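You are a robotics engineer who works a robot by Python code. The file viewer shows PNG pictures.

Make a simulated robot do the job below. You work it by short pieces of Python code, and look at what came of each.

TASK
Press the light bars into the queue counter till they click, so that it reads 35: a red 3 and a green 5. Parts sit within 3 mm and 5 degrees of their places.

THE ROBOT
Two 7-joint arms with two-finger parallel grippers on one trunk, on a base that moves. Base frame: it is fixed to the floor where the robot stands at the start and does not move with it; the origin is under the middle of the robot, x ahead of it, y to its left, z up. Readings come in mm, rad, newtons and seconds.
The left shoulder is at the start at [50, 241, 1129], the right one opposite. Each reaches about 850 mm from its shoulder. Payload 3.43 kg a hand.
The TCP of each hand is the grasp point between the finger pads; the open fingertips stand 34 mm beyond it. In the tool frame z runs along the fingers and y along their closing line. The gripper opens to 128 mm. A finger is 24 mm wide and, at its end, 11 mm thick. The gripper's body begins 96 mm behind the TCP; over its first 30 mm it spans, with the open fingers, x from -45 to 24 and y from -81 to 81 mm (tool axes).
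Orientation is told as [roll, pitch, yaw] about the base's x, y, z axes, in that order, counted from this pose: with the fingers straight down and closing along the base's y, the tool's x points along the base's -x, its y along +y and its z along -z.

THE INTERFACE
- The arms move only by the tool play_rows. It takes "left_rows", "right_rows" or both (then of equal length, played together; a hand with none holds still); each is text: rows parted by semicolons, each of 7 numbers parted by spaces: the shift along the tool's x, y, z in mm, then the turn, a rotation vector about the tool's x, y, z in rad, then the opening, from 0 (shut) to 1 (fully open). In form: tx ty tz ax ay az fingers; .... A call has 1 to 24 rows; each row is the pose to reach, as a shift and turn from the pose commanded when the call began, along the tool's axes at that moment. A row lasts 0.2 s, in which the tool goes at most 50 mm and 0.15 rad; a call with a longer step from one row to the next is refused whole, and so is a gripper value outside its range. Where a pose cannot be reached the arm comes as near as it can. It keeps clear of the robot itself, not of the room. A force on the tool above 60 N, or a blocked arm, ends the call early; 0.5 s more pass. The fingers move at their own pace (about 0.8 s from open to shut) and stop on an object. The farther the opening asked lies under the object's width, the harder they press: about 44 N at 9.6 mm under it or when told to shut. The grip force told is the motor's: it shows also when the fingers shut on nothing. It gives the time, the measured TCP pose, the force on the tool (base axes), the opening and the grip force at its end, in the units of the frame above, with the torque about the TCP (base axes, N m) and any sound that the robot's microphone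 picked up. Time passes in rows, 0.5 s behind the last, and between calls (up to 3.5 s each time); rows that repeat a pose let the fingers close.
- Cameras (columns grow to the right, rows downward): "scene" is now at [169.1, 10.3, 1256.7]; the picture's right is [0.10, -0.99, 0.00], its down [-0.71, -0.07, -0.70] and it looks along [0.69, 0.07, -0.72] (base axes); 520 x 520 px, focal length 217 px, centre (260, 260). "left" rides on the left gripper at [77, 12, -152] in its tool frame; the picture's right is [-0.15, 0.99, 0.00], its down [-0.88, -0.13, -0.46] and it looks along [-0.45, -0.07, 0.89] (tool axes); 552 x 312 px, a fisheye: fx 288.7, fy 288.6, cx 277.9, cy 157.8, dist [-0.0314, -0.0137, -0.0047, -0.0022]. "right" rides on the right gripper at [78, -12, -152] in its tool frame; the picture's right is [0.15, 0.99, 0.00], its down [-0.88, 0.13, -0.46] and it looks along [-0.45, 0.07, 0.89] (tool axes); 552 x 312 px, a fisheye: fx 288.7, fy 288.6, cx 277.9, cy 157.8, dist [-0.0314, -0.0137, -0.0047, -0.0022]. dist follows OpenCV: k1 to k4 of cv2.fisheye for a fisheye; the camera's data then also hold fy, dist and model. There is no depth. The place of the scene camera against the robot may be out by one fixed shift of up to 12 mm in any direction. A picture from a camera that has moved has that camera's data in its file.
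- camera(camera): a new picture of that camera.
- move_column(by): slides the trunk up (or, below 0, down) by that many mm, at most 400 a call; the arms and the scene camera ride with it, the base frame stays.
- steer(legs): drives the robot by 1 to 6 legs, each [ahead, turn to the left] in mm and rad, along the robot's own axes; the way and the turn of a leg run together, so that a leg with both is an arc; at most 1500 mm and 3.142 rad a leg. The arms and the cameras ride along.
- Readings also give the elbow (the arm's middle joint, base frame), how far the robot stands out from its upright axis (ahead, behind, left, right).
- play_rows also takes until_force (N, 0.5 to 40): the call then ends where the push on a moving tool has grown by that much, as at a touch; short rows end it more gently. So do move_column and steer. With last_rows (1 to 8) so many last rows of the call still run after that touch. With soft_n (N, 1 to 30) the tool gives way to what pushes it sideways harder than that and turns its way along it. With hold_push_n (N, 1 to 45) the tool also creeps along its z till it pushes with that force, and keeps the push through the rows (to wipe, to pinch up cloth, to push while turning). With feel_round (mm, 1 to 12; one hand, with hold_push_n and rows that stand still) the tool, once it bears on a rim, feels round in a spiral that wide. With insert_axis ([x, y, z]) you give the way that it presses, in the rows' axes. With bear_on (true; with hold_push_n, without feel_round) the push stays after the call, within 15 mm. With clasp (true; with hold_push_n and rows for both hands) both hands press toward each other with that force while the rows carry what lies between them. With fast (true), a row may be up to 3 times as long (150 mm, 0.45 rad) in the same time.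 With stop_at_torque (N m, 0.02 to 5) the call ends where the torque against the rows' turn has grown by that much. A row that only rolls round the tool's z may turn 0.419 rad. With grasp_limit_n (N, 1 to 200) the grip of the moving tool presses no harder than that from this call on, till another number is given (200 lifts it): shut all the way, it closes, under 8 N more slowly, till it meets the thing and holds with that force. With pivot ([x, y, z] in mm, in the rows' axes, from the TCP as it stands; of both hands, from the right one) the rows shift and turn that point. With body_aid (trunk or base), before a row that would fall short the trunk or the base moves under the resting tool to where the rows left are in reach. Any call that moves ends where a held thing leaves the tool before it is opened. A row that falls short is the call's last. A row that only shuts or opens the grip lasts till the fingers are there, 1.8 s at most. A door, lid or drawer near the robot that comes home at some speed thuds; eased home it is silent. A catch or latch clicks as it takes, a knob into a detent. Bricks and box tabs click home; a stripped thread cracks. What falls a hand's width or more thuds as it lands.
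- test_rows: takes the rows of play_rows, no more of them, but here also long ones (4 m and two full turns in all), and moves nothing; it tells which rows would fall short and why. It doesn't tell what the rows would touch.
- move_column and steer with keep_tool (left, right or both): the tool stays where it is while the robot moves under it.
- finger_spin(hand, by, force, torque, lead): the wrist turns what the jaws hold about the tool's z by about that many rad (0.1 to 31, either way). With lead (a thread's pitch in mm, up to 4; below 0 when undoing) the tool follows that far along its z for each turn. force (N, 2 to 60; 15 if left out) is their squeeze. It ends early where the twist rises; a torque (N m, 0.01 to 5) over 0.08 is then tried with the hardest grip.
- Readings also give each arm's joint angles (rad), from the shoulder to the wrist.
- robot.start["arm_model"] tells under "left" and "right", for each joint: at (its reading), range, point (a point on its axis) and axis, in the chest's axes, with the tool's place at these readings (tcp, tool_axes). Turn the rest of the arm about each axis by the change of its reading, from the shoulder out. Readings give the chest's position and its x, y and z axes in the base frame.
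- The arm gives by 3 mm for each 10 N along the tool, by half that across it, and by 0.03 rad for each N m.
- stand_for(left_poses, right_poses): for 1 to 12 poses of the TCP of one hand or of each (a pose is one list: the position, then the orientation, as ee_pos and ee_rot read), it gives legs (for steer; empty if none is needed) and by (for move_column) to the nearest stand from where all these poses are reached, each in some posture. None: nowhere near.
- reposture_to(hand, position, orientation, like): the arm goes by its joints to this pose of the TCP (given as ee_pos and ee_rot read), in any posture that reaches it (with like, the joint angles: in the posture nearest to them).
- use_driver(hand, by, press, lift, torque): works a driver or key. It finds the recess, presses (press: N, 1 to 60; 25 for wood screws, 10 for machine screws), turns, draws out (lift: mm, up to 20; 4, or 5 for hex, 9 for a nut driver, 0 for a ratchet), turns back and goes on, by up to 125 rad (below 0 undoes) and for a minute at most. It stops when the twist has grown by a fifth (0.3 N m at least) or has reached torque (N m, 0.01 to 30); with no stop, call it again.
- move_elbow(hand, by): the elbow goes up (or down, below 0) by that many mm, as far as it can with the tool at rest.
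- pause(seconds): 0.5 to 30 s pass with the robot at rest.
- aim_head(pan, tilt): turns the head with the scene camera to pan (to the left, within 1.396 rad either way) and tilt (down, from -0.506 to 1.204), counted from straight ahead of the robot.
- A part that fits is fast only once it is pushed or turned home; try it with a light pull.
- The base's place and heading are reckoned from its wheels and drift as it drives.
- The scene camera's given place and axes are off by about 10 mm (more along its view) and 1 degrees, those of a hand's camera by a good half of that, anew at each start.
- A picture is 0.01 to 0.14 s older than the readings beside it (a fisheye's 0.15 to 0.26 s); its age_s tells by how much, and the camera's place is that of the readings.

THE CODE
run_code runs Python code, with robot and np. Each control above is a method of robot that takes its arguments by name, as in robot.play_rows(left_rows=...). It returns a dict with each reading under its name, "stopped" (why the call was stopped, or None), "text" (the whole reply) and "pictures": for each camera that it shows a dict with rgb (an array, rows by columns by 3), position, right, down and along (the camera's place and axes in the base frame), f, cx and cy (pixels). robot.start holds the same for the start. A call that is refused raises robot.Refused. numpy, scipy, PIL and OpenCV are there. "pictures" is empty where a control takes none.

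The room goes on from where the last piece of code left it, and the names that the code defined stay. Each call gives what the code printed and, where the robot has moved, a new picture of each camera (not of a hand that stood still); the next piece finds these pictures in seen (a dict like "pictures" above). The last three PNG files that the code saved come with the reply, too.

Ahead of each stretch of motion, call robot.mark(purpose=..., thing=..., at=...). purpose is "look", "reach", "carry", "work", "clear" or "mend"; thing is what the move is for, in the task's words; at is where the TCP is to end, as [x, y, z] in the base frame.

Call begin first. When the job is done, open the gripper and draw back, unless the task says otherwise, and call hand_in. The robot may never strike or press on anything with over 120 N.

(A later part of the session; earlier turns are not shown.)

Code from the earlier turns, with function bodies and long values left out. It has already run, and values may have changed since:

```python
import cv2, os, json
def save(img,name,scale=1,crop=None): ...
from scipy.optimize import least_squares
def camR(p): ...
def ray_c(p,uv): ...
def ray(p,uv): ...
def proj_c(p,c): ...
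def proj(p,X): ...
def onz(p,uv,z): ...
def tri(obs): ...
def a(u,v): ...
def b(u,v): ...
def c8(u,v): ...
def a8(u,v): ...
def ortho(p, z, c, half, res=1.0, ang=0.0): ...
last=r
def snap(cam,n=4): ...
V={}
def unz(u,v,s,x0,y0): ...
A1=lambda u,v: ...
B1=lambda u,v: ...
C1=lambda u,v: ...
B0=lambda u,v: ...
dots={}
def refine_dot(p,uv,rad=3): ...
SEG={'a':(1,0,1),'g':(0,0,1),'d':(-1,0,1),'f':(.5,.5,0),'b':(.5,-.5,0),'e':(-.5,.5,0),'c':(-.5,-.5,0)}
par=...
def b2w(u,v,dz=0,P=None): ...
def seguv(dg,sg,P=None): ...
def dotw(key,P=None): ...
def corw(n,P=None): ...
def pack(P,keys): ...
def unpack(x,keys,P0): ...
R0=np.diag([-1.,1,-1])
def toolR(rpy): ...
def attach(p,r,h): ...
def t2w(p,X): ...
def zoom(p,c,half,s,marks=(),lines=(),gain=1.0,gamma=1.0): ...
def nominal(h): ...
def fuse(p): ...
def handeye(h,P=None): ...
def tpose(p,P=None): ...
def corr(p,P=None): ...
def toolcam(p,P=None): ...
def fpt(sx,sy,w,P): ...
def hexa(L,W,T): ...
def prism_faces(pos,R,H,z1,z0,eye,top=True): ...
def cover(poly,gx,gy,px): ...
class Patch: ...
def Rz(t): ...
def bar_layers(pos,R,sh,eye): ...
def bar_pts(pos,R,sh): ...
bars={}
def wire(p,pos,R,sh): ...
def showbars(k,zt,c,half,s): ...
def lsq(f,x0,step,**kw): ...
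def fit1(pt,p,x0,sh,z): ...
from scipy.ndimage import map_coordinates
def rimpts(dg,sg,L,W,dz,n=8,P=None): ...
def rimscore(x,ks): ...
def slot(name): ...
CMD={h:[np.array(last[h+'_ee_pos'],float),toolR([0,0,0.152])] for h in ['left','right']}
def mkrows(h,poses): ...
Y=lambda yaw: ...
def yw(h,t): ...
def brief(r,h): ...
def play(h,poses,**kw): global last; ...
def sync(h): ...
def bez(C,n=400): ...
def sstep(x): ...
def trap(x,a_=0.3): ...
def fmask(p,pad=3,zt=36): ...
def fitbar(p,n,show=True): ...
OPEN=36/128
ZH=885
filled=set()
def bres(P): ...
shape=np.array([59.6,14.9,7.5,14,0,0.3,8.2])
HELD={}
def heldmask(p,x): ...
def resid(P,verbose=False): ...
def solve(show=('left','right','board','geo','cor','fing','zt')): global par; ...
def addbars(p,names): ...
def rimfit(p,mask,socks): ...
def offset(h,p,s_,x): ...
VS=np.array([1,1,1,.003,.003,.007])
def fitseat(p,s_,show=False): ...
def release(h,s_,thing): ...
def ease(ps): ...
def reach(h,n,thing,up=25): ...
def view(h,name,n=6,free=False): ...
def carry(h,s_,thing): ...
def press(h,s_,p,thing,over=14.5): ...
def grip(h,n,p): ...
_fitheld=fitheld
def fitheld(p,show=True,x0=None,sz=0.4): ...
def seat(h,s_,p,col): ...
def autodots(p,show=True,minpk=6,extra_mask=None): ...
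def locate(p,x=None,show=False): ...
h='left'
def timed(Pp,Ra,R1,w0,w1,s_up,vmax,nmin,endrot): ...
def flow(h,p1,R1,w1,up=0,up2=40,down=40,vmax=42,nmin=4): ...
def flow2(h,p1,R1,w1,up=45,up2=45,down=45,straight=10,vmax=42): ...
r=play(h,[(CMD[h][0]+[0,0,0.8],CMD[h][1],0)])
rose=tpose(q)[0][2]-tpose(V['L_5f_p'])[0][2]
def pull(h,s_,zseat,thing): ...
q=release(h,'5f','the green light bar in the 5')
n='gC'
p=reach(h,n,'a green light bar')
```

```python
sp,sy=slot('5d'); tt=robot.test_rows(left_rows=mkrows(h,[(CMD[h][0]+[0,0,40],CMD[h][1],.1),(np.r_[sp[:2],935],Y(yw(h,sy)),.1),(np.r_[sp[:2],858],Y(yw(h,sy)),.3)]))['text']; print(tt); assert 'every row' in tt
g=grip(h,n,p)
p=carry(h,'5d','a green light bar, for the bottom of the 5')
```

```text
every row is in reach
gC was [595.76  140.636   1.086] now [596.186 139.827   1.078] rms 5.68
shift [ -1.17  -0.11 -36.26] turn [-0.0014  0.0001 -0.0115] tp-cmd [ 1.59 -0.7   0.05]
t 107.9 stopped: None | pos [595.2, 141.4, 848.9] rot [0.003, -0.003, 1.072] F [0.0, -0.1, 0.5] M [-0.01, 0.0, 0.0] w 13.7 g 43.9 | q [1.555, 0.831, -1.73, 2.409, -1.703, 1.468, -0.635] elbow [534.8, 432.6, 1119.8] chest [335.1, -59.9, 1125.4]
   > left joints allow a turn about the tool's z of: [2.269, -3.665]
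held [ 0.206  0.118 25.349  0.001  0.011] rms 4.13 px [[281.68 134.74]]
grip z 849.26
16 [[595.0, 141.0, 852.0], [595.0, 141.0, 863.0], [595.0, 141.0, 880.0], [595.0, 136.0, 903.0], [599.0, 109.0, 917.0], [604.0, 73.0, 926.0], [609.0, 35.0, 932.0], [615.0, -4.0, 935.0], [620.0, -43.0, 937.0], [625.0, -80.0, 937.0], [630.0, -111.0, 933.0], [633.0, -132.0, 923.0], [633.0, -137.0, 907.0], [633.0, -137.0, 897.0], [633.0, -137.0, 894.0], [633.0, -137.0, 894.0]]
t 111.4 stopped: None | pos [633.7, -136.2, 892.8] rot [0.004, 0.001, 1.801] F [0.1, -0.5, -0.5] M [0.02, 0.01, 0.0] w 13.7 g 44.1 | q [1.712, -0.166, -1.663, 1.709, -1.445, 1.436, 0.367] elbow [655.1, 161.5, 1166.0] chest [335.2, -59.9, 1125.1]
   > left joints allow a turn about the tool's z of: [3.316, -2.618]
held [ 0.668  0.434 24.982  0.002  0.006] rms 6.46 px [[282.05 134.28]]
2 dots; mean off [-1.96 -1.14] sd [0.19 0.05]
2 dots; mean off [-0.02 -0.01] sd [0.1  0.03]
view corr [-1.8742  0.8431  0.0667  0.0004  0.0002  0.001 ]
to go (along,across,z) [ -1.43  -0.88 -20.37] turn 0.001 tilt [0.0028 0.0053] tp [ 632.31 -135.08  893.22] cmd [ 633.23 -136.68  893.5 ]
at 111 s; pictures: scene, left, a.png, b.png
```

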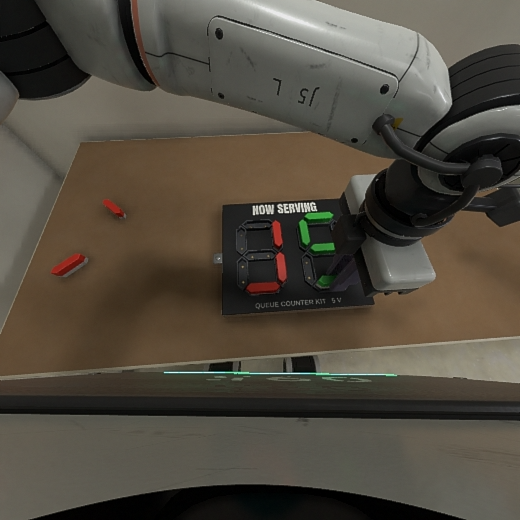

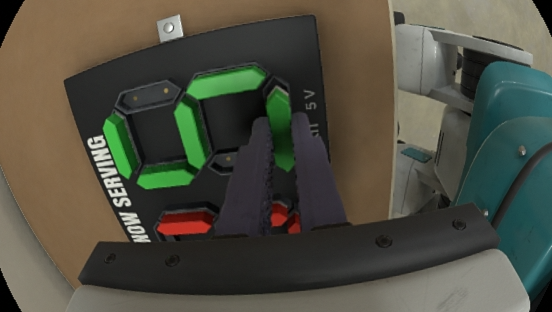

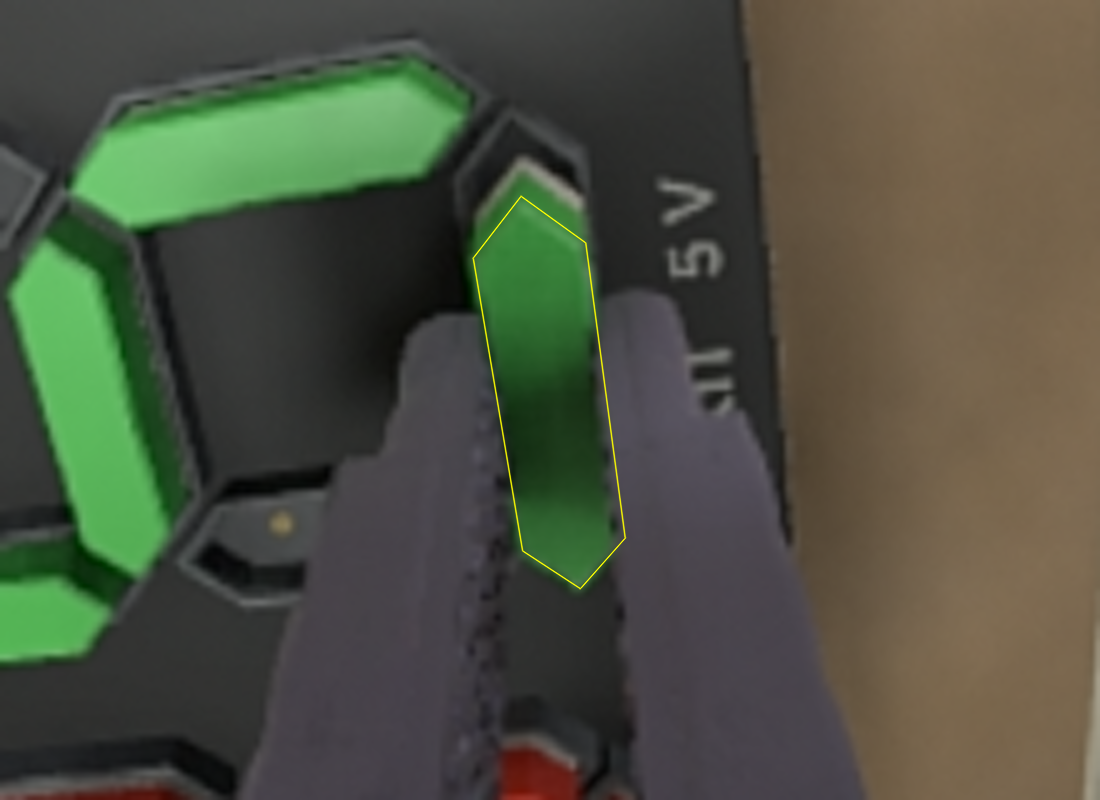

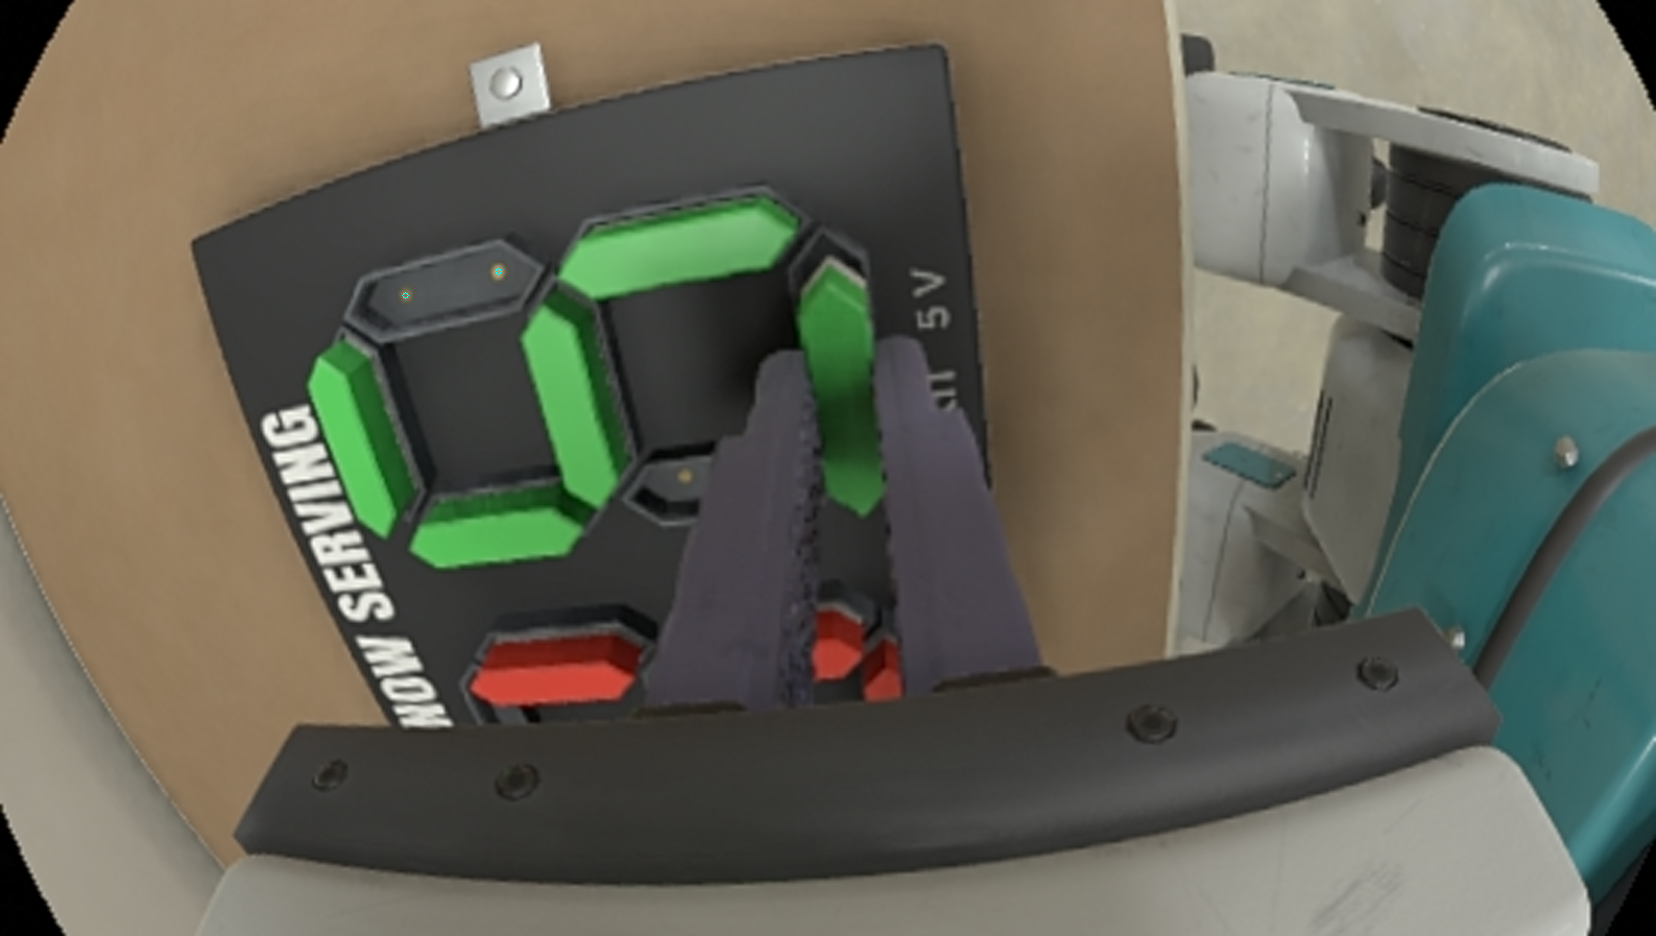

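```python
from scipy.ndimage import gaussian_filter
def rimobs(p,x,show=True):
    cp=corr(p); lum=gaussian_filter(p['rgbf'].min(2).astype(float),0.6); M=fmask(p,4)
    if x is not None:
        Mh=np.ones_like(M); cv2.fillConvexPoly(Mh,cv2.convexHull(np.round(proj(toolcam(p),bar_pts(x[:3],R0,shape+[0,0,0,0,0,0,2]))).astype(np.int32)),0); M=M*cv2.erode(Mh,np.ones((7,7),np.uint8))
    for s_ in filled:
        sp,sy=slot(s_); Mh=np.ones_like(M); cv2.fillConvexPoly(Mh,cv2.convexHull(np.round(proj(cp,bar_pts(sp+[0,0,24.5],Rz(sy),shape-[0,0,0,0,0,0,8]))).astype(np.int32)),0); M=M*cv2.erode(Mh,np.ones((9,9),np.uint8))
    O=[]
    for dg in '35':
        for sg in SEG:
            if dg+sg in filled: continue
            X=rimpts(dg,sg,65.5,19,10.1,n=3); X2=rimpts(dg,sg,65.5+1.414,20,10.1,n=3); U=proj(cp,X); T_=np.roll(U,-1,0)-np.roll(U,1,0)
            i0=0
            for m in (3,9,3,3,9,3):
                for i in range(i0+1,i0+m-1):
                    u=U[i]
                    if not(6<u[0]<545 and 6<u[1]<205) or np.hypot(u[0]-278,u[1]-158)>260 or not M[int(u[1]),int(u[0])]: continue
                    nn=np.array([-T_[i,1],T_[i,0]]); nn/=np.linalg.norm(nn); ts=np.arange(-2,2.01,.1)
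                    pr=lambda o: map_coordinates(lum,(u+np.outer(ts+o,nn)).T[::-1],order=1)
                    v=2*pr(0)-pr(1.8)-pr(-1.8); j=v.argmax()
                    if 2<j<len(ts)-3 and v[j]>12:
                        w=np.clip(v-0.6*v[j],0,None); O.append((X[i],u+nn*(w@ts/w.sum()),nn))
                i0+=m
    return [np.array(a_) for a_ in zip(*O)]
def locate2(p,x,moredots={},corners={}):
    k='v_'+p['name']; D={**dots[p['name']],**moredots}
    for it in range(2):
        X,U,N=rimobs(p,x); XD=[dotw(key) for key in D]+[corw(c) for c in corners]; UD=np.array(list(D.values())+list(corners.values())); sg=np.array([.2]*len(D)+[.6]*len(corners))[:,None]
        def f(e):
            cp=corr(p,{**par,k:e}); return np.r_[((proj(cp,XD)-UD)/sg).ravel(),((proj(cp,X)-U)*N).sum(1)/.5,e/VS]
        s=least_squares(f,par[k],loss='soft_l1',x_scale=VS); par[k]=s.x
    print(len(X),'rim points; corr',par[k].round(4),'rms',np.sqrt(np.mean(s.fun**2)).round(2))
    cp=corr(p); ls=[]
    for s_ in ['5d','5b','5e','3a','3g','3f','3e']:
        if s_ in filled: continue
        sp,sy=slot(s_); ls+=wire(cp,sp+[0,0,10.1],Rz(sy),np.array([65.5,19,9.5,0,0,0,0]))
    save(zoom(p,(270,130),(170,80),4,marks=U,lines=ls,gamma=.7)[0],'b.png')
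locate2(p,HELD[h],{('5','e',1):refine_dot(p,b(685,476),3)[0]},{'FR':b(946,43),'BR':b(190,242)})
offset(h,p,'5d',HELD[h])
```

```text
20 rim points; corr [-2.0675  1.1484  0.3884  0.0003 -0.0003 -0.0015] rms 0.54
to go (along,across,z) [ -1.76  -0.98 -20.69] turn 0.0035 tilt [0.0023 0.0055] tp [ 632.11 -134.78  893.54] cmd [ 633.23 -136.68  893.5 ]
at 111 s; pictures: b.png
```

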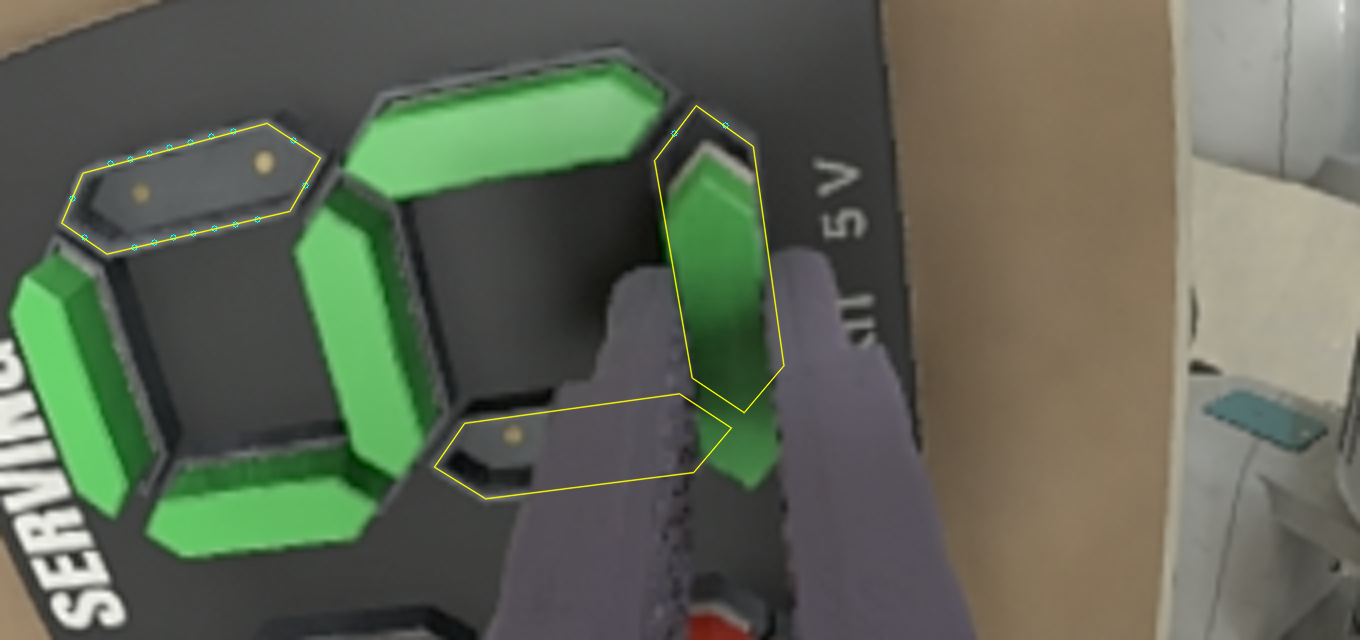

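```python
def blend(h,p,k=0.35):
    e=(tpose(p)[0]-CMD[h][0])[:2]; par['v_'+p['name']]=par['v_'+p['name']]-np.r_[k*e,0,0,0,0]
blend(h,p)
seat(h,'5d',p,'green')
n='rA'; bars[n][:2]+=[-0.5,0]; p=reach(h,n,'a red light bar'); print(last['stands out'])
```

```text
to go (along,across,z) [ -1.02  -0.75 -20.69] turn 0.0035 tilt [0.0023 0.0055] tp [ 632.5  -135.44  893.54] cmd [ 633.23 -136.68  893.5 ]
t 113.7 stopped: None | pos [633.0, -138.3, 873.7] rot [0.002, -0.001, 1.801] F [-2.8, 4.6, 34.4] M [0.39, 0.08, 0.0] w 13.7 g 44.0 | q [1.681, -0.18, -1.702, 1.691, -1.477, 1.41, 0.363] elbow [654.7, 156.8, 1155.6] chest [331.1, -59.0, 1126.6]
   > left joints allow a turn about the tool's z of: [3.316, -2.618]
   > heard: snap
held [ 0.662  0.136 25.031  0.007  0.   ] rms 5.4 px [[281.62 134.32]]
2 dots; mean off [ 0.76 -2.08] sd [0.03 0.04]
2 dots; mean off [ 0.01 -0.01] sd [0.03 0.04]
view corr [ 0.4501  1.2483  0.6222  0.0003 -0.0007  0.0025]
bar top z 849.67
t 114.9 stopped: None | pos [634.1, -136.7, 875.2] rot [0.004, -0.001, 1.807] F [-1.9, -1.5, -7.9] M [-0.05, 0.08, -0.03] w 13.7 g 44.1 | q [1.684, -0.176, -1.698, 1.696, -1.471, 1.412, 0.37] elbow [653.8, 158.6, 1155.7] chest [335.3, -59.0, 1125.9]
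   > left joints allow a turn about the tool's z of: [3.316, -2.618]
2 dots; mean off [-0.94  0.89] sd [0.08 0.16]
2 dots; mean off [-0.01  0.  ] sd [0.01 0.08]
view corr [-0.6387 -0.084  -0.3502 -0.      0.0008 -0.0049]
rose 0.34 Fz -7.9
t 116.0 stopped: None | pos [634.3, -136.9, 875.5] rot [0.004, -0.001, 1.807] F [0.2, 0.2, -0.3] M [0.02, 0.03, -0.01] w 35.9 g 0.0 | q [1.684, -0.176, -1.698, 1.695, -1.471, 1.412, 0.37] elbow [653.8, 158.6, 1155.7] chest [335.1, -58.9, 1126.0]
   > left joints allow a turn about the tool's z of: [3.316, -2.618]
3 dots; mean off [-0.56 -0.38] sd [0.04 0.04]
3 dots; mean off [-0. -0.] sd [0.02 0.03]
view corr [-0.4884  0.3108  0.0388  0.0003  0.0003 -0.0004]
seat 5d off [-2.01  0.27] top z 853.87 deg 0.11 | z alone 849.56
21
t 120.3 stopped: None | pos [745.0, 352.7, 885.2] rot [-0.002, 0.004, 1.081] F [-0.1, -0.1, -0.3] M [-0.04, 0.0, 0.0] w 35.9 g 0.0 | q [1.649, 1.082, -1.688, 1.71, -1.538, 1.515, -1.587] elbow [466.8, 473.0, 1137.1] chest [334.6, -60.0, 1124.9]
   > left joints allow a turn about the tool's z of: [1.396, -4.538]
rA was [745.176 352.932   1.083] now [745.792 352.281   1.073] rms 5.36
[534.0, 280.0, 569.0, 612.0]
at 120 s; pictures: scene, left, b.png, a.png
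```

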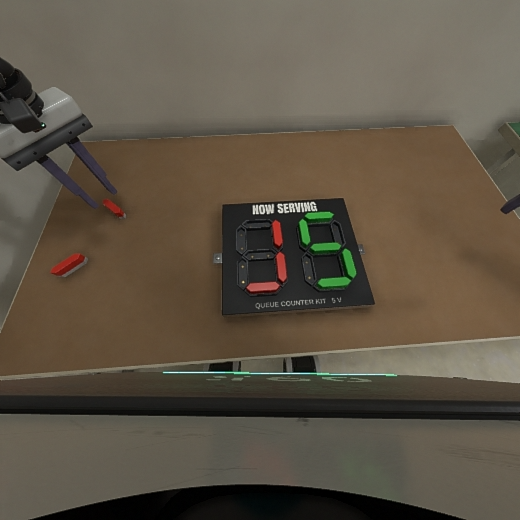

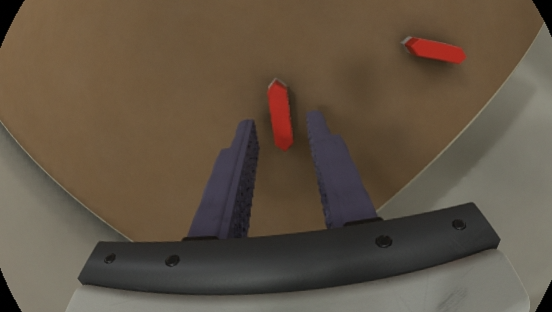

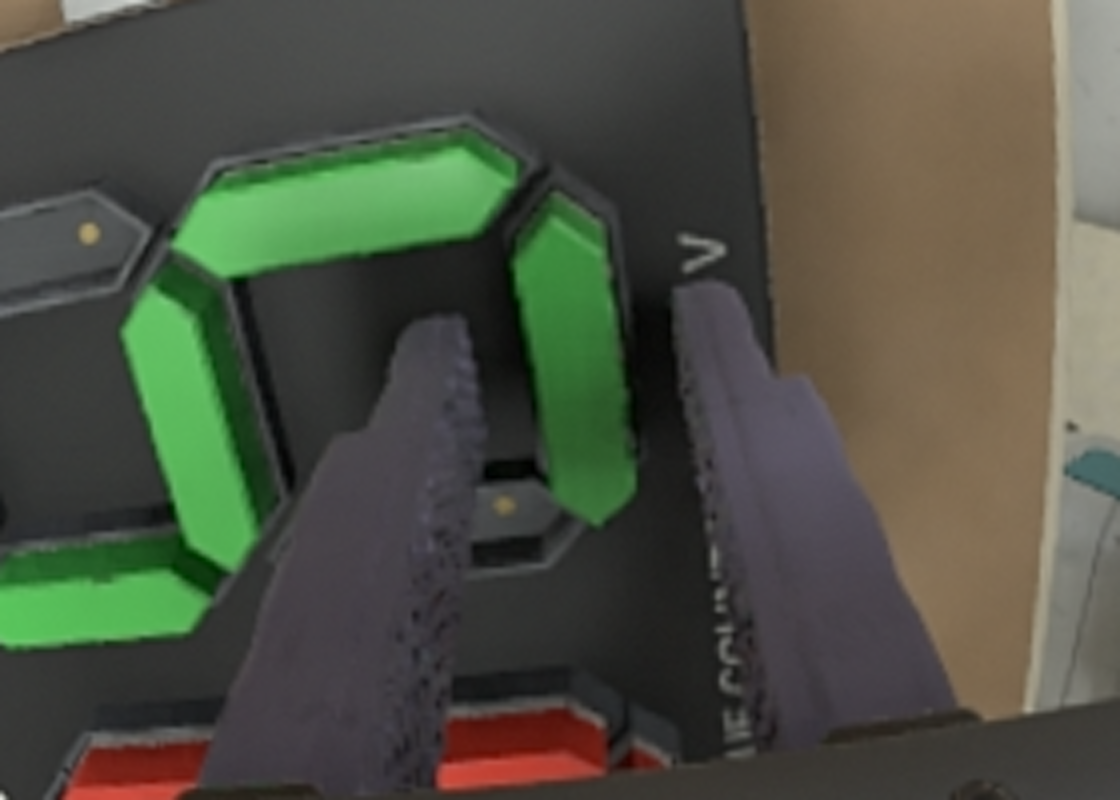

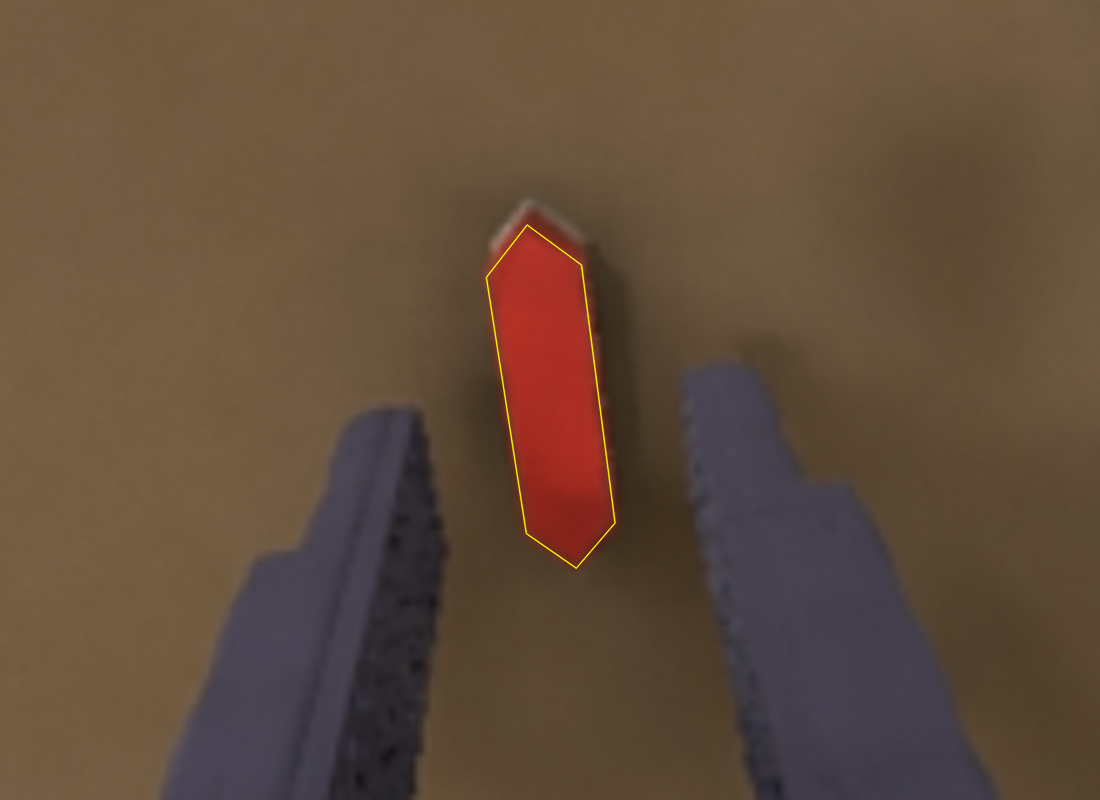

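```python
eB=fitbar(p,'rB',False); eB2=fitbar(V['L_gB_h'],'rB',False); bars['rB']=(bars['rB']+eB+eB2)/3
g=grip(h,n,p)
p=carry(h,'3a','a red light bar, for the top of the 3')
locate2(p,HELD[h]); offset(h,p,'3a',HELD[h])
```

```text
rB was [598.165 378.235   2.504] now [598.937 378.73    2.495] rms 4.61
rB was [598.165 378.235   2.504] now [597.158 378.19    2.505] rms 4.34
rA was [745.176 352.932   1.083] now [745.792 352.281   1.073] rms 5.36
shift [  1.31  -0.04 -36.29] turn [ 0.0042  0.0006 -0.0094] tp-cmd [-0.69 -0.61  0.08]
t 122.1 stopped: None | pos [745.8, 353.8, 848.0] rot [0.004, -0.004, 1.075] F [0.0, -0.2, -0.2] M [0.0, 0.0, -0.02] w 13.6 g 44.0 | q [1.58, 1.068, -1.71, 1.696, -1.587, 1.442, -1.588] elbow [474.9, 470.8, 1127.0] chest [334.6, -60.0, 1124.9]
   > left joints allow a turn about the tool's z of: [1.396, -4.538]
held [ 0.265  0.182 24.272 -0.007 -0.001] rms 3.59 px [[281.78 135.28]]
grip z 847.77
18 [[746.0, 353.0, 852.0], [746.0, 353.0, 861.0], [746.0, 353.0, 876.0], [746.0, 352.0, 898.0], [746.0, 329.0, 912.0], [746.0, 297.0, 921.0], [746.0, 258.0, 928.0], [746.0, 219.0, 932.0], [745.0, 179.0, 935.0], [745.0, 140.0, 937.0], [745.0, 101.0, 938.0], [745.0, 67.0, 936.0], [744.0, 40.0, 931.0], [744.0, 22.0, 921.0], [744.0, 19.0, 906.0], [744.0, 19.0, 897.0], [744.0, 19.0, 894.0], [744.0, 19.0, 894.0]]
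t 126.0 stopped: None | pos [744.5, 17.7, 894.0] rot [0.003, 0.0, 1.802] F [0.8, 0.1, -0.3] M [0.0, 0.01, 0.0] w 13.6 g 43.9 | q [1.684, 0.278, -1.688, 1.703, -1.471, 1.473, -0.08] elbow [635.7, 296.4, 1159.7] chest [334.6, -60.0, 1124.8]
   > left joints allow a turn about the tool's z of: [2.793, -3.142]
held [ 0.387  0.104 23.845  0.001 -0.002] rms 8.04 px [[281.64 135.38]]
5 dots; mean off [0.23 0.63] sd [0.19 0.03]
5 dots; mean off [0.03 0.  ] sd [0.18 0.03]
view corr [ 0.1473 -0.2689 -0.4083 -0.0001 -0.0001  0.0016]
to go (along,across,z) [  1.23   0.71 -21.96] turn -0.0014 tilt [0.0024 0.0007] tp [745.28  17.78 893.7 ] cmd [744.26  18.72 893.5 ]
45 rim points; corr [ 0.1043 -0.2232 -0.591   0.      0.0001  0.0016] rms 0.35
to go (along,across,z) [  1.17   0.67 -21.78] turn -0.0013 tilt [0.0025 0.0006] tp [745.24  17.83 893.52] cmd [744.26  18.72 893.5 ]
at 126 s; pictures: scene, left, a.png, b.png
```

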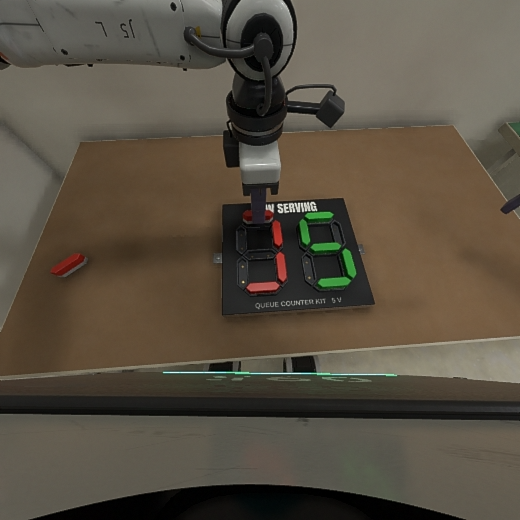

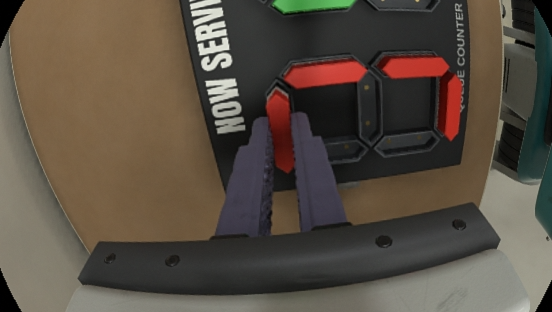

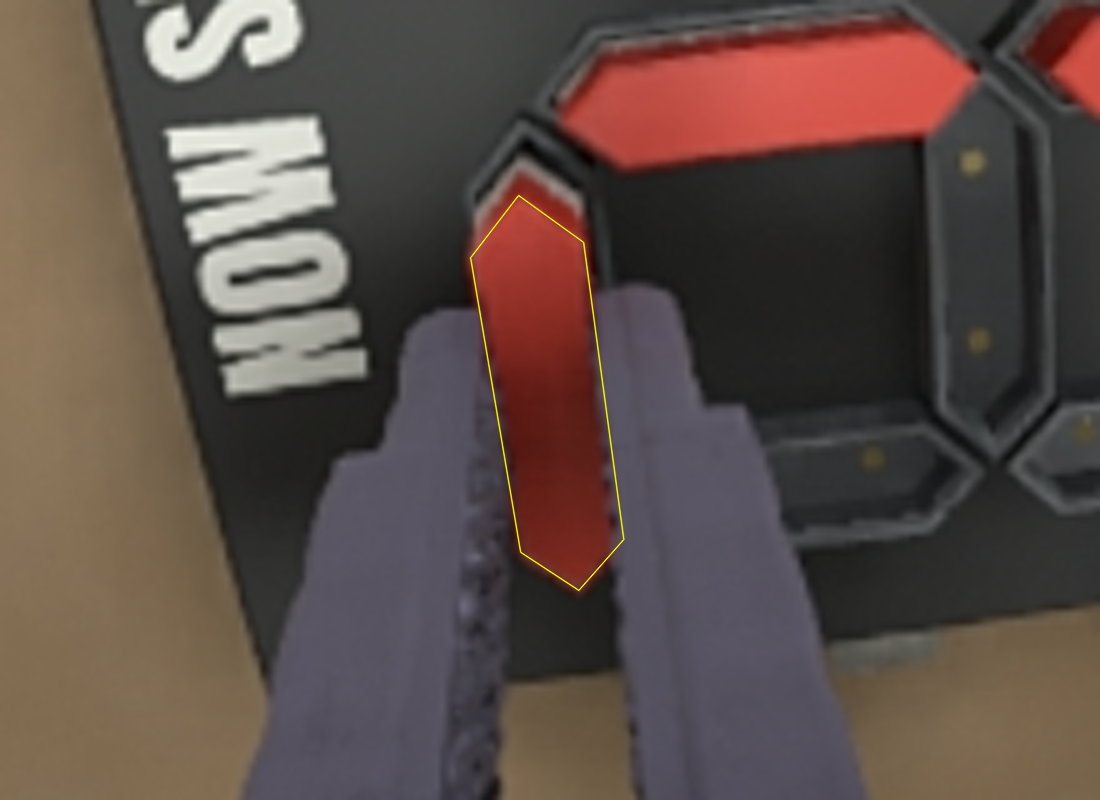

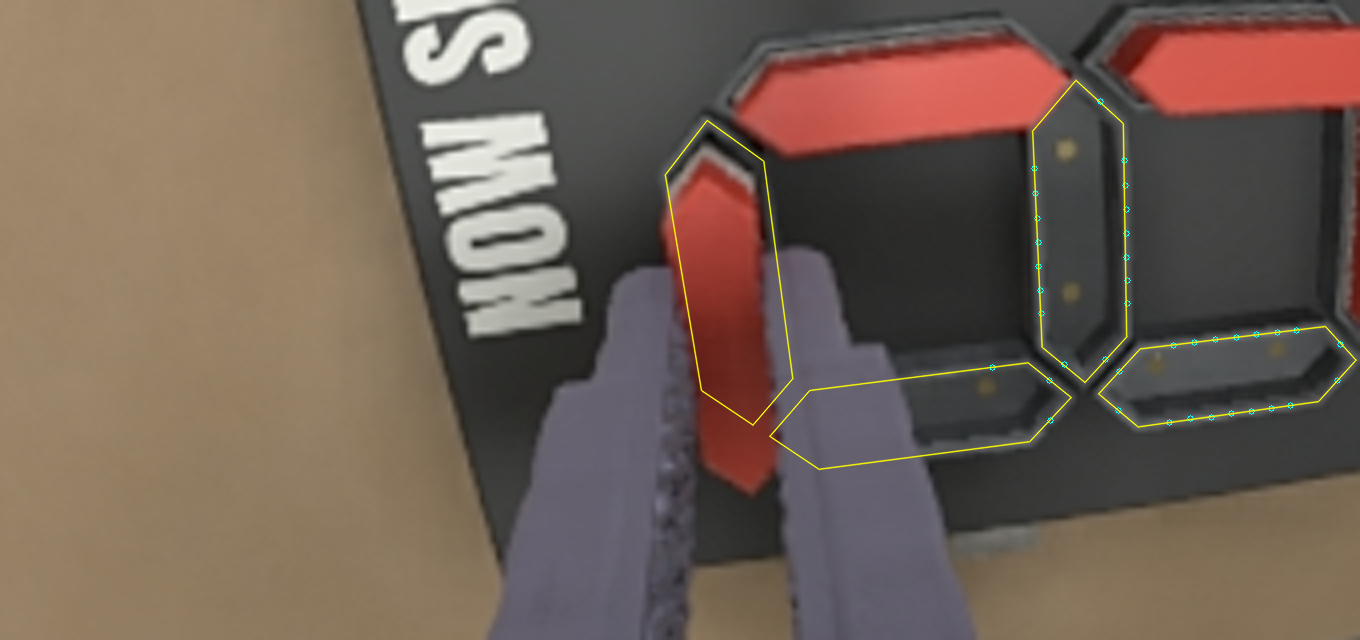

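```python
blend(h,p)
seat(h,'3a',p,'red')
n='rB'; bb=bars[n]
tt=robot.test_rows(left_rows=mkrows(h,ease(flow(h,np.r_[bb[:2],ZH],Y(yw(h,bb[2])),OPEN,up=25,up2=35,down=55))+[(np.r_[bb[:2],848],Y(yw(h,bb[2])),OPEN)]))['text']; print(tt); assert 'every row' in tt
p=reach(h,n,'a red light bar'); print(last['stands out'])
```

```text
to go (along,across,z) [  0.78   0.41 -21.78] turn -0.0013 tilt [0.0025 0.0006] tp [744.9   18.14 893.52] cmd [744.26  18.72 893.5 ]
t 128.2 stopped: None | pos [743.6, 18.8, 874.6] rot [0.0, 0.004, 1.802] F [-2.6, 2.7, 27.3] M [0.05, 0.15, -0.01] w 13.6 g 44.5 | q [1.648, 0.278, -1.71, 1.703, -1.511, 1.44, -0.077] elbow [636.3, 298.0, 1146.9] chest [332.9, -59.5, 1124.5]
   > left joints allow a turn about the tool's z of: [2.793, -3.142]
   > heard: snap
held [ 0.13   0.069 23.995  0.002 -0.009] rms 7.22 px [[281.64 135.64]]
4 dots; mean off [ 1.08 -0.16] sd [0.16 0.08]
5 dots; mean off [-0.05  0.  ] sd [0.15 0.05]
view corr [ 0.2256  0.4844 -1.1059  0.0005 -0.0017 -0.0021]
bar top z 849.08
t 129.1 stopped: None | pos [743.8, 19.0, 874.9] rot [0.003, 0.004, 1.8] F [1.6, -2.3, -3.9] M [-0.15, -0.06, -0.01] w 13.6 g 44.3 | q [1.649, 0.281, -1.707, 1.709, -1.506, 1.443, -0.075] elbow [636.4, 295.9, 1147.1] chest [335.7, -60.0, 1125.4]
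   > left joints allow a turn about the tool's z of: [2.793, -3.491]
5 dots; mean off [ 0.53 -0.51] sd [0.19 0.17]
5 dots; mean off [-0. -0.] sd [0.1  0.08]
view corr [-0.063   0.8762 -0.6546  0.0004 -0.0016  0.0011]
rose 0.49 Fz -3.9
t 130.3 stopped: None | pos [743.8, 19.0, 875.1] rot [0.003, 0.006, 1.8] F [0.2, 0.3, -0.7] M [-0.03, 0.0, -0.04] w 35.3 g 0.1 | q [1.649, 0.281, -1.707, 1.709, -1.508, 1.442, -0.075] elbow [636.4, 295.9, 1147.1] chest [335.3, -59.8, 1125.7]
   > left joints allow a turn about the tool's z of: [2.793, -3.491]
4 dots; mean off [ 0.68 -0.64] sd [0.06 0.18]
4 dots; mean off [0.01 0.01] sd [0.04 0.1 ]
view corr [ 0.1759  0.8211 -0.3272  0.     -0.0015  0.0003]
seat 3a off [ 0.33 -0.23] top z 849.65 deg 0.02 | z alone 850.78
every row is in reach
18
t 134.2 stopped: None | pos [598.9, 377.6, 883.8] rot [0.001, 0.001, 2.506] F [0.0, 0.6, 0.4] M [0.0, 0.0, 0.05] w 35.3 g 0.0 | q [1.681, 1.564, -1.695, 2.185, -1.578, 1.559, -0.169] elbow [321.2, 496.9, 1123.5] chest [335.4, -59.8, 1124.9]
   > left joints allow a turn about the tool's z of: [2.793, -3.142]
rB was [598.086 378.385   2.501] now [597.783 378.488   2.503] rms 4.75
[395.0, 280.0, 613.0, 612.0]
at 134 s; pictures: scene, left, b.png, a.png
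```

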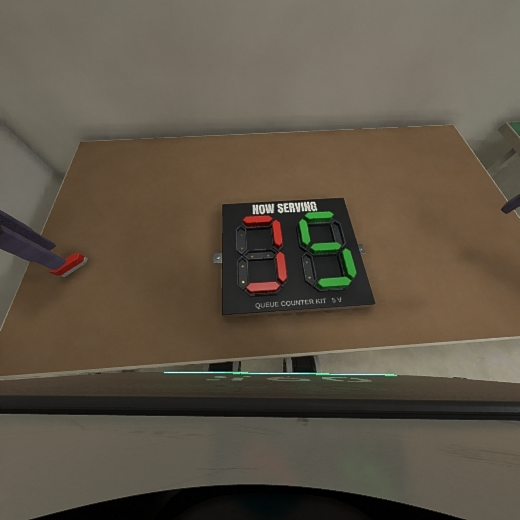

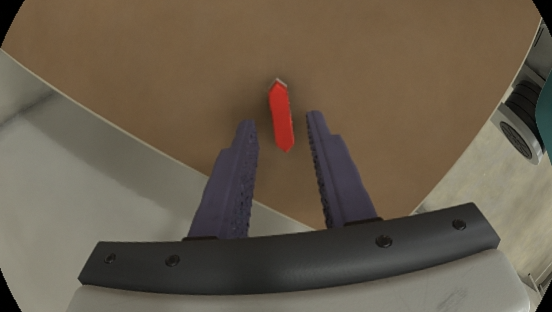

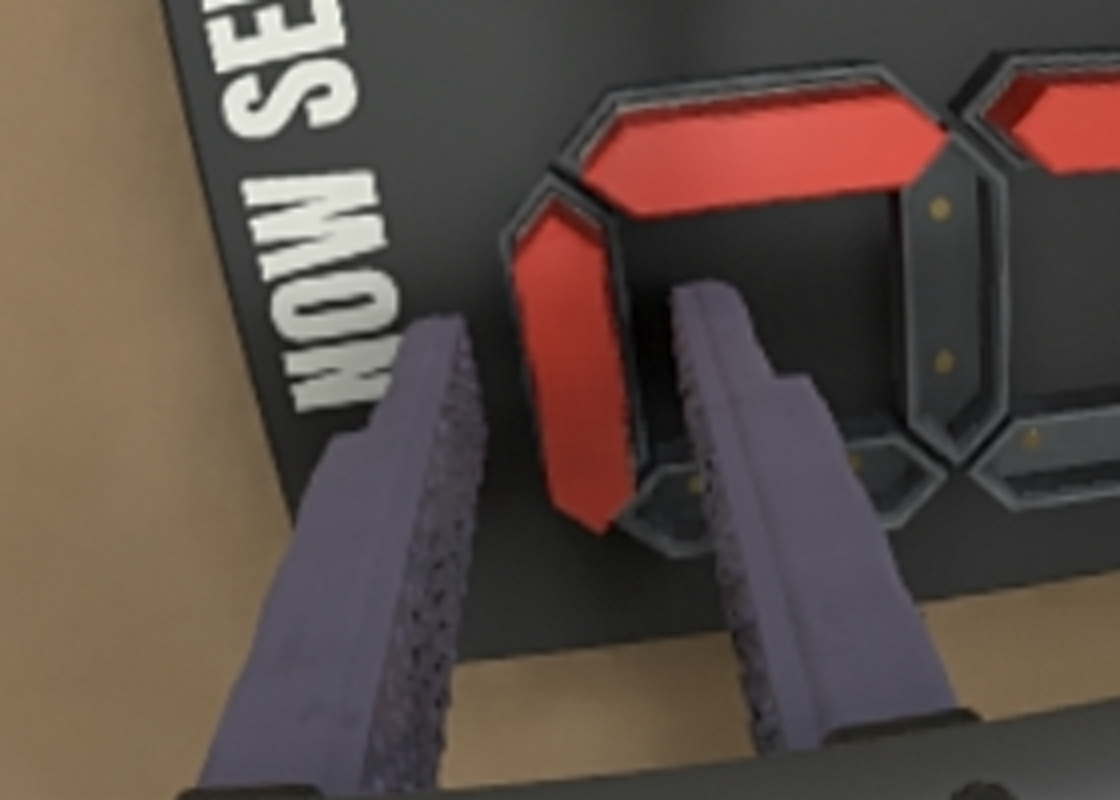

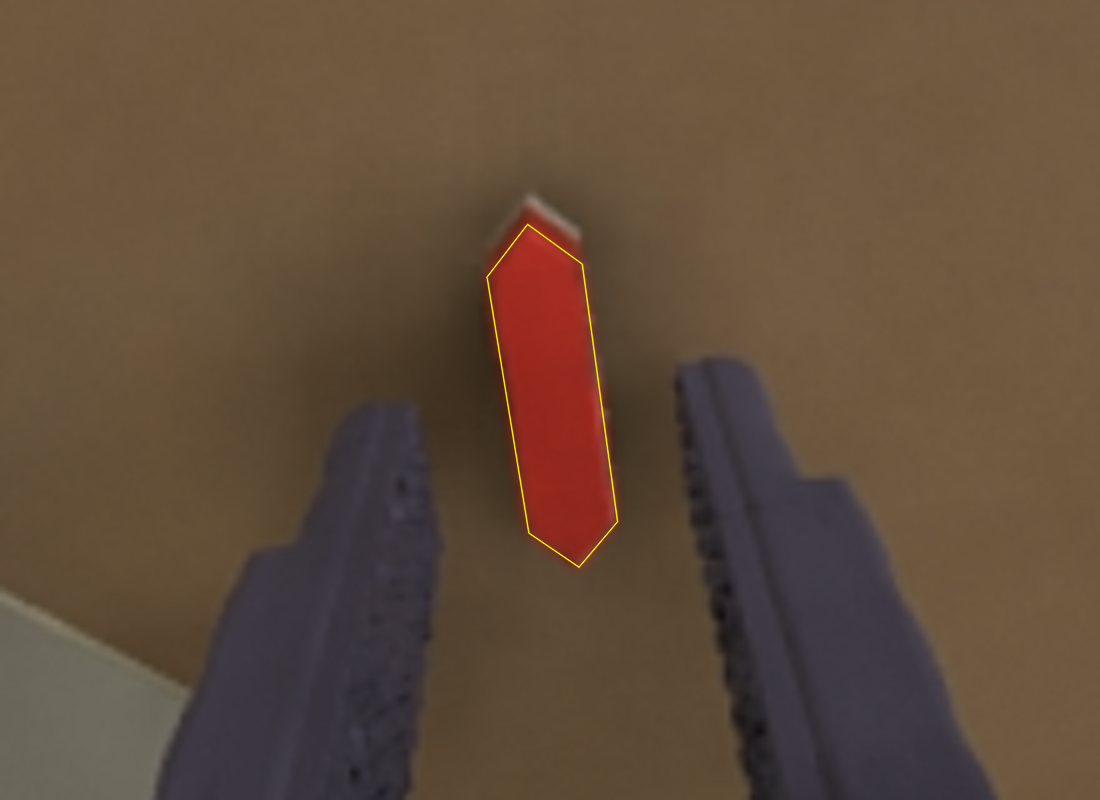

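```python
g=grip(h,n,p)
p=carry(h,'3g','a red light bar, for the middle of the 3')
locate2(p,HELD[h]); offset(h,p,'3g',HELD[h])
```

```text
rB was [598.086 378.385   2.501] now [597.783 378.488   2.503] rms 4.75
shift [ -1.12   0.82 -35.71] turn [ 0.0013  0.0005 -0.0014] tp-cmd [ 0.82 -0.72 -0.5 ]
t 136.0 stopped: None | pos [596.2, 378.6, 848.3] rot [0.001, 0.001, 2.506] F [0.2, 0.4, 0.1] M [-0.03, 0.0, 0.03] w 13.7 g 44.0 | q [1.602, 1.567, -1.745, 2.18, -1.651, 1.454, -0.171] elbow [319.7, 497.0, 1121.2] chest [335.3, -59.8, 1124.9]
   > left joints allow a turn about the tool's z of: [2.793, -3.142]
held [-0.442  1.345 24.502 -0.061 -0.001] rms 7.6 px [[283.6  135.86]]
grip z 847.94
19 [[597.0, 379.0, 852.0], [597.0, 379.0, 861.0], [597.0, 379.0, 877.0], [597.0, 378.0, 899.0], [602.0, 354.0, 912.0], [609.0, 321.0, 920.0], [617.0, 283.0, 926.0], [625.0, 243.0, 931.0], [634.0, 204.0, 934.0], [642.0, 164.0, 936.0], [650.0, 124.0, 938.0], [658.0, 85.0, 937.0], [665.0, 51.0, 935.0], [671.0, 24.0, 931.0], [675.0, 6.0, 921.0], [676.0, 2.0, 906.0], [676.0, 2.0, 897.0], [676.0, 2.0, 894.0], [676.0, 2.0, 894.0]]
t 140.0 stopped: None | pos [676.2, 1.2, 893.3] rot [0.001, 0.002, 1.806] F [-0.8, -0.5, -0.2] M [-0.02, 0.01, 0.0] w 13.7 g 43.7 | q [1.7, 0.281, -1.681, 1.943, -1.48, 1.456, 0.162] elbow [637.2, 299.5, 1158.7] chest [335.2, -59.7, 1126.2]
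   > left joints allow a turn about the tool's z of: [3.142, -2.793]
held [-1.074  0.581 24.731 -0.028  0.006] rms 12.03 px [[282.62 136.7 ]]
1 dots; mean off [ 0.15 -1.92] sd [0. 0.]
1 dots; mean off [-0.   -0.03] sd [0. 0.]
view corr [-0.1152  1.4278  0.4425  0.0006  0.0003 -0.0025]
to go (along,across,z) [ -0.16   1.21 -22.12] turn -0.0235 tilt [0.0003 0.0027] tp [676.51   1.95 894.41] cmd [675.64   1.82 893.5 ]
11 rim points; corr [ 0.0612  1.2305  0.8374  0.0007  0.0004 -0.0017] rms 0.38
to go (along,across,z) [  0.07   1.34 -22.51] turn -0.0242 tilt [0.0004 0.0026] tp [676.69   1.76 894.81] cmd [675.64   1.82 893.5 ]
at 140 s; pictures: scene, left, a.png, b.png
```

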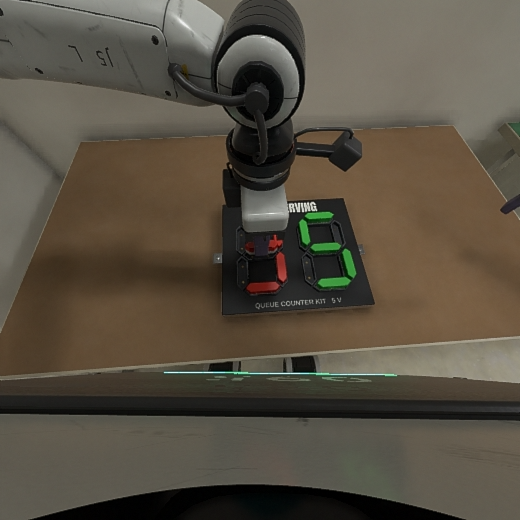

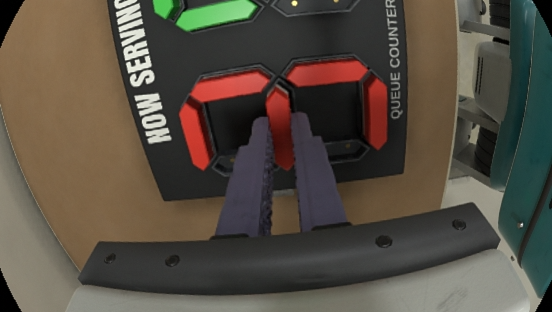

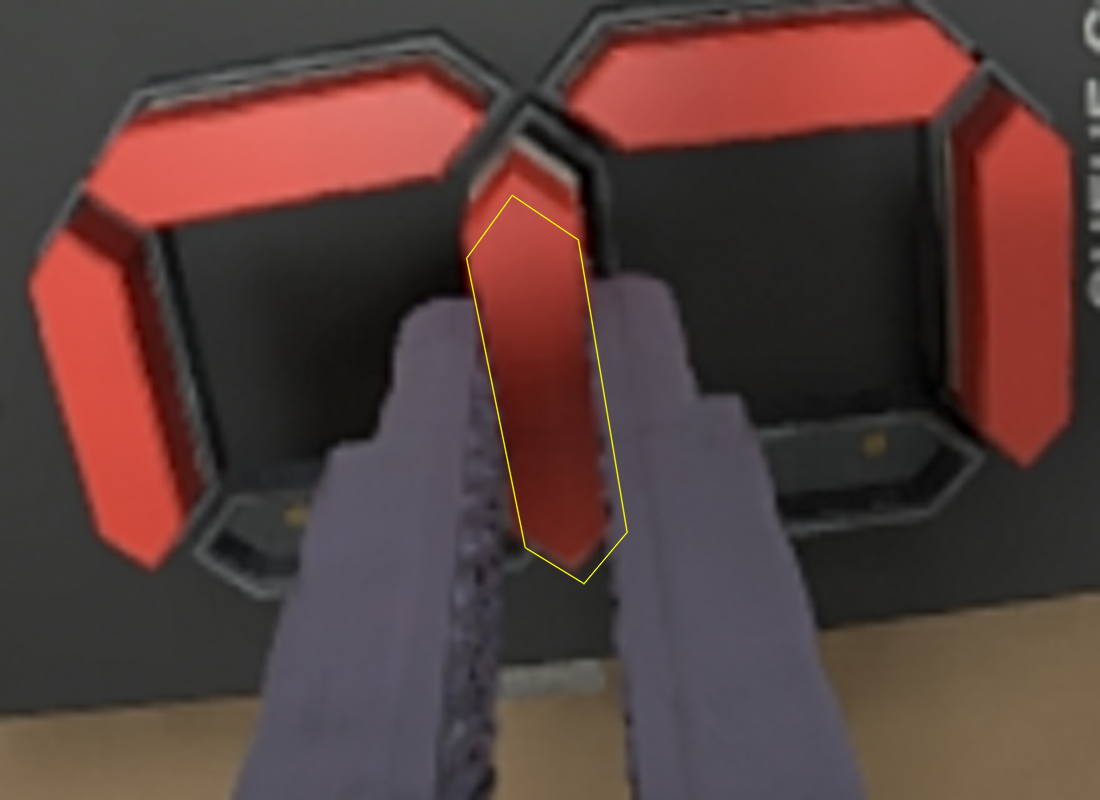

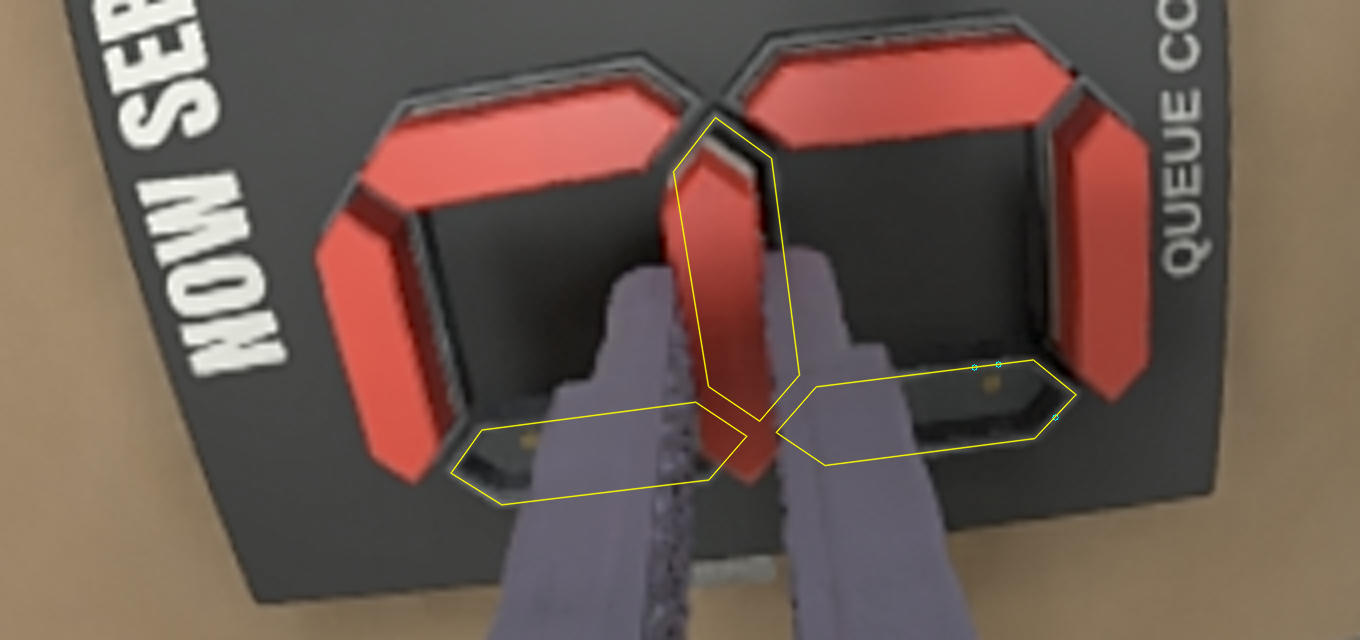

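```python
xa=_fitheld(g,False,[1.3,0,24.5,0,0],0.4); xb=_fitheld(p,True,[1.3,0,24.5,0,0],0.4)
HELD[h]=(xa+xb)/2; HELD[h][3:]*=.5
o=np.array([100,50])
locate2(p,HELD[h],{('3','f',1):refine_dot(p,unz(529,440,4,*o),2.5)[0],('3','e',-1):refine_dot(p,unz(991,383,4,*o),2.5)[0]},{'BL':unz(256,603,4,*o),'FL':unz(1212,492,4,*o)})
offset(h,p,'3g',HELD[h])
```

```text
held [ 1.936  0.432 24.497  0.001  0.001] rms 3.9 px [[281.8  132.88]]
held [ 2.201  0.309 24.154 -0.002  0.009] rms 7.7 px [[281.57 132.75]]
13 rim points; corr [ 0.0094  1.3013  0.9707  0.0015 -0.0001  0.0012] rms 0.45
to go (along,across,z) [  2.81   1.94 -22.94] turn -0.0051 tilt [-0.0003  0.0029] tp [676.64   1.83 894.94] cmd [675.64   1.82 893.5 ]
at 140 s; pictures: a.png, b.png
```

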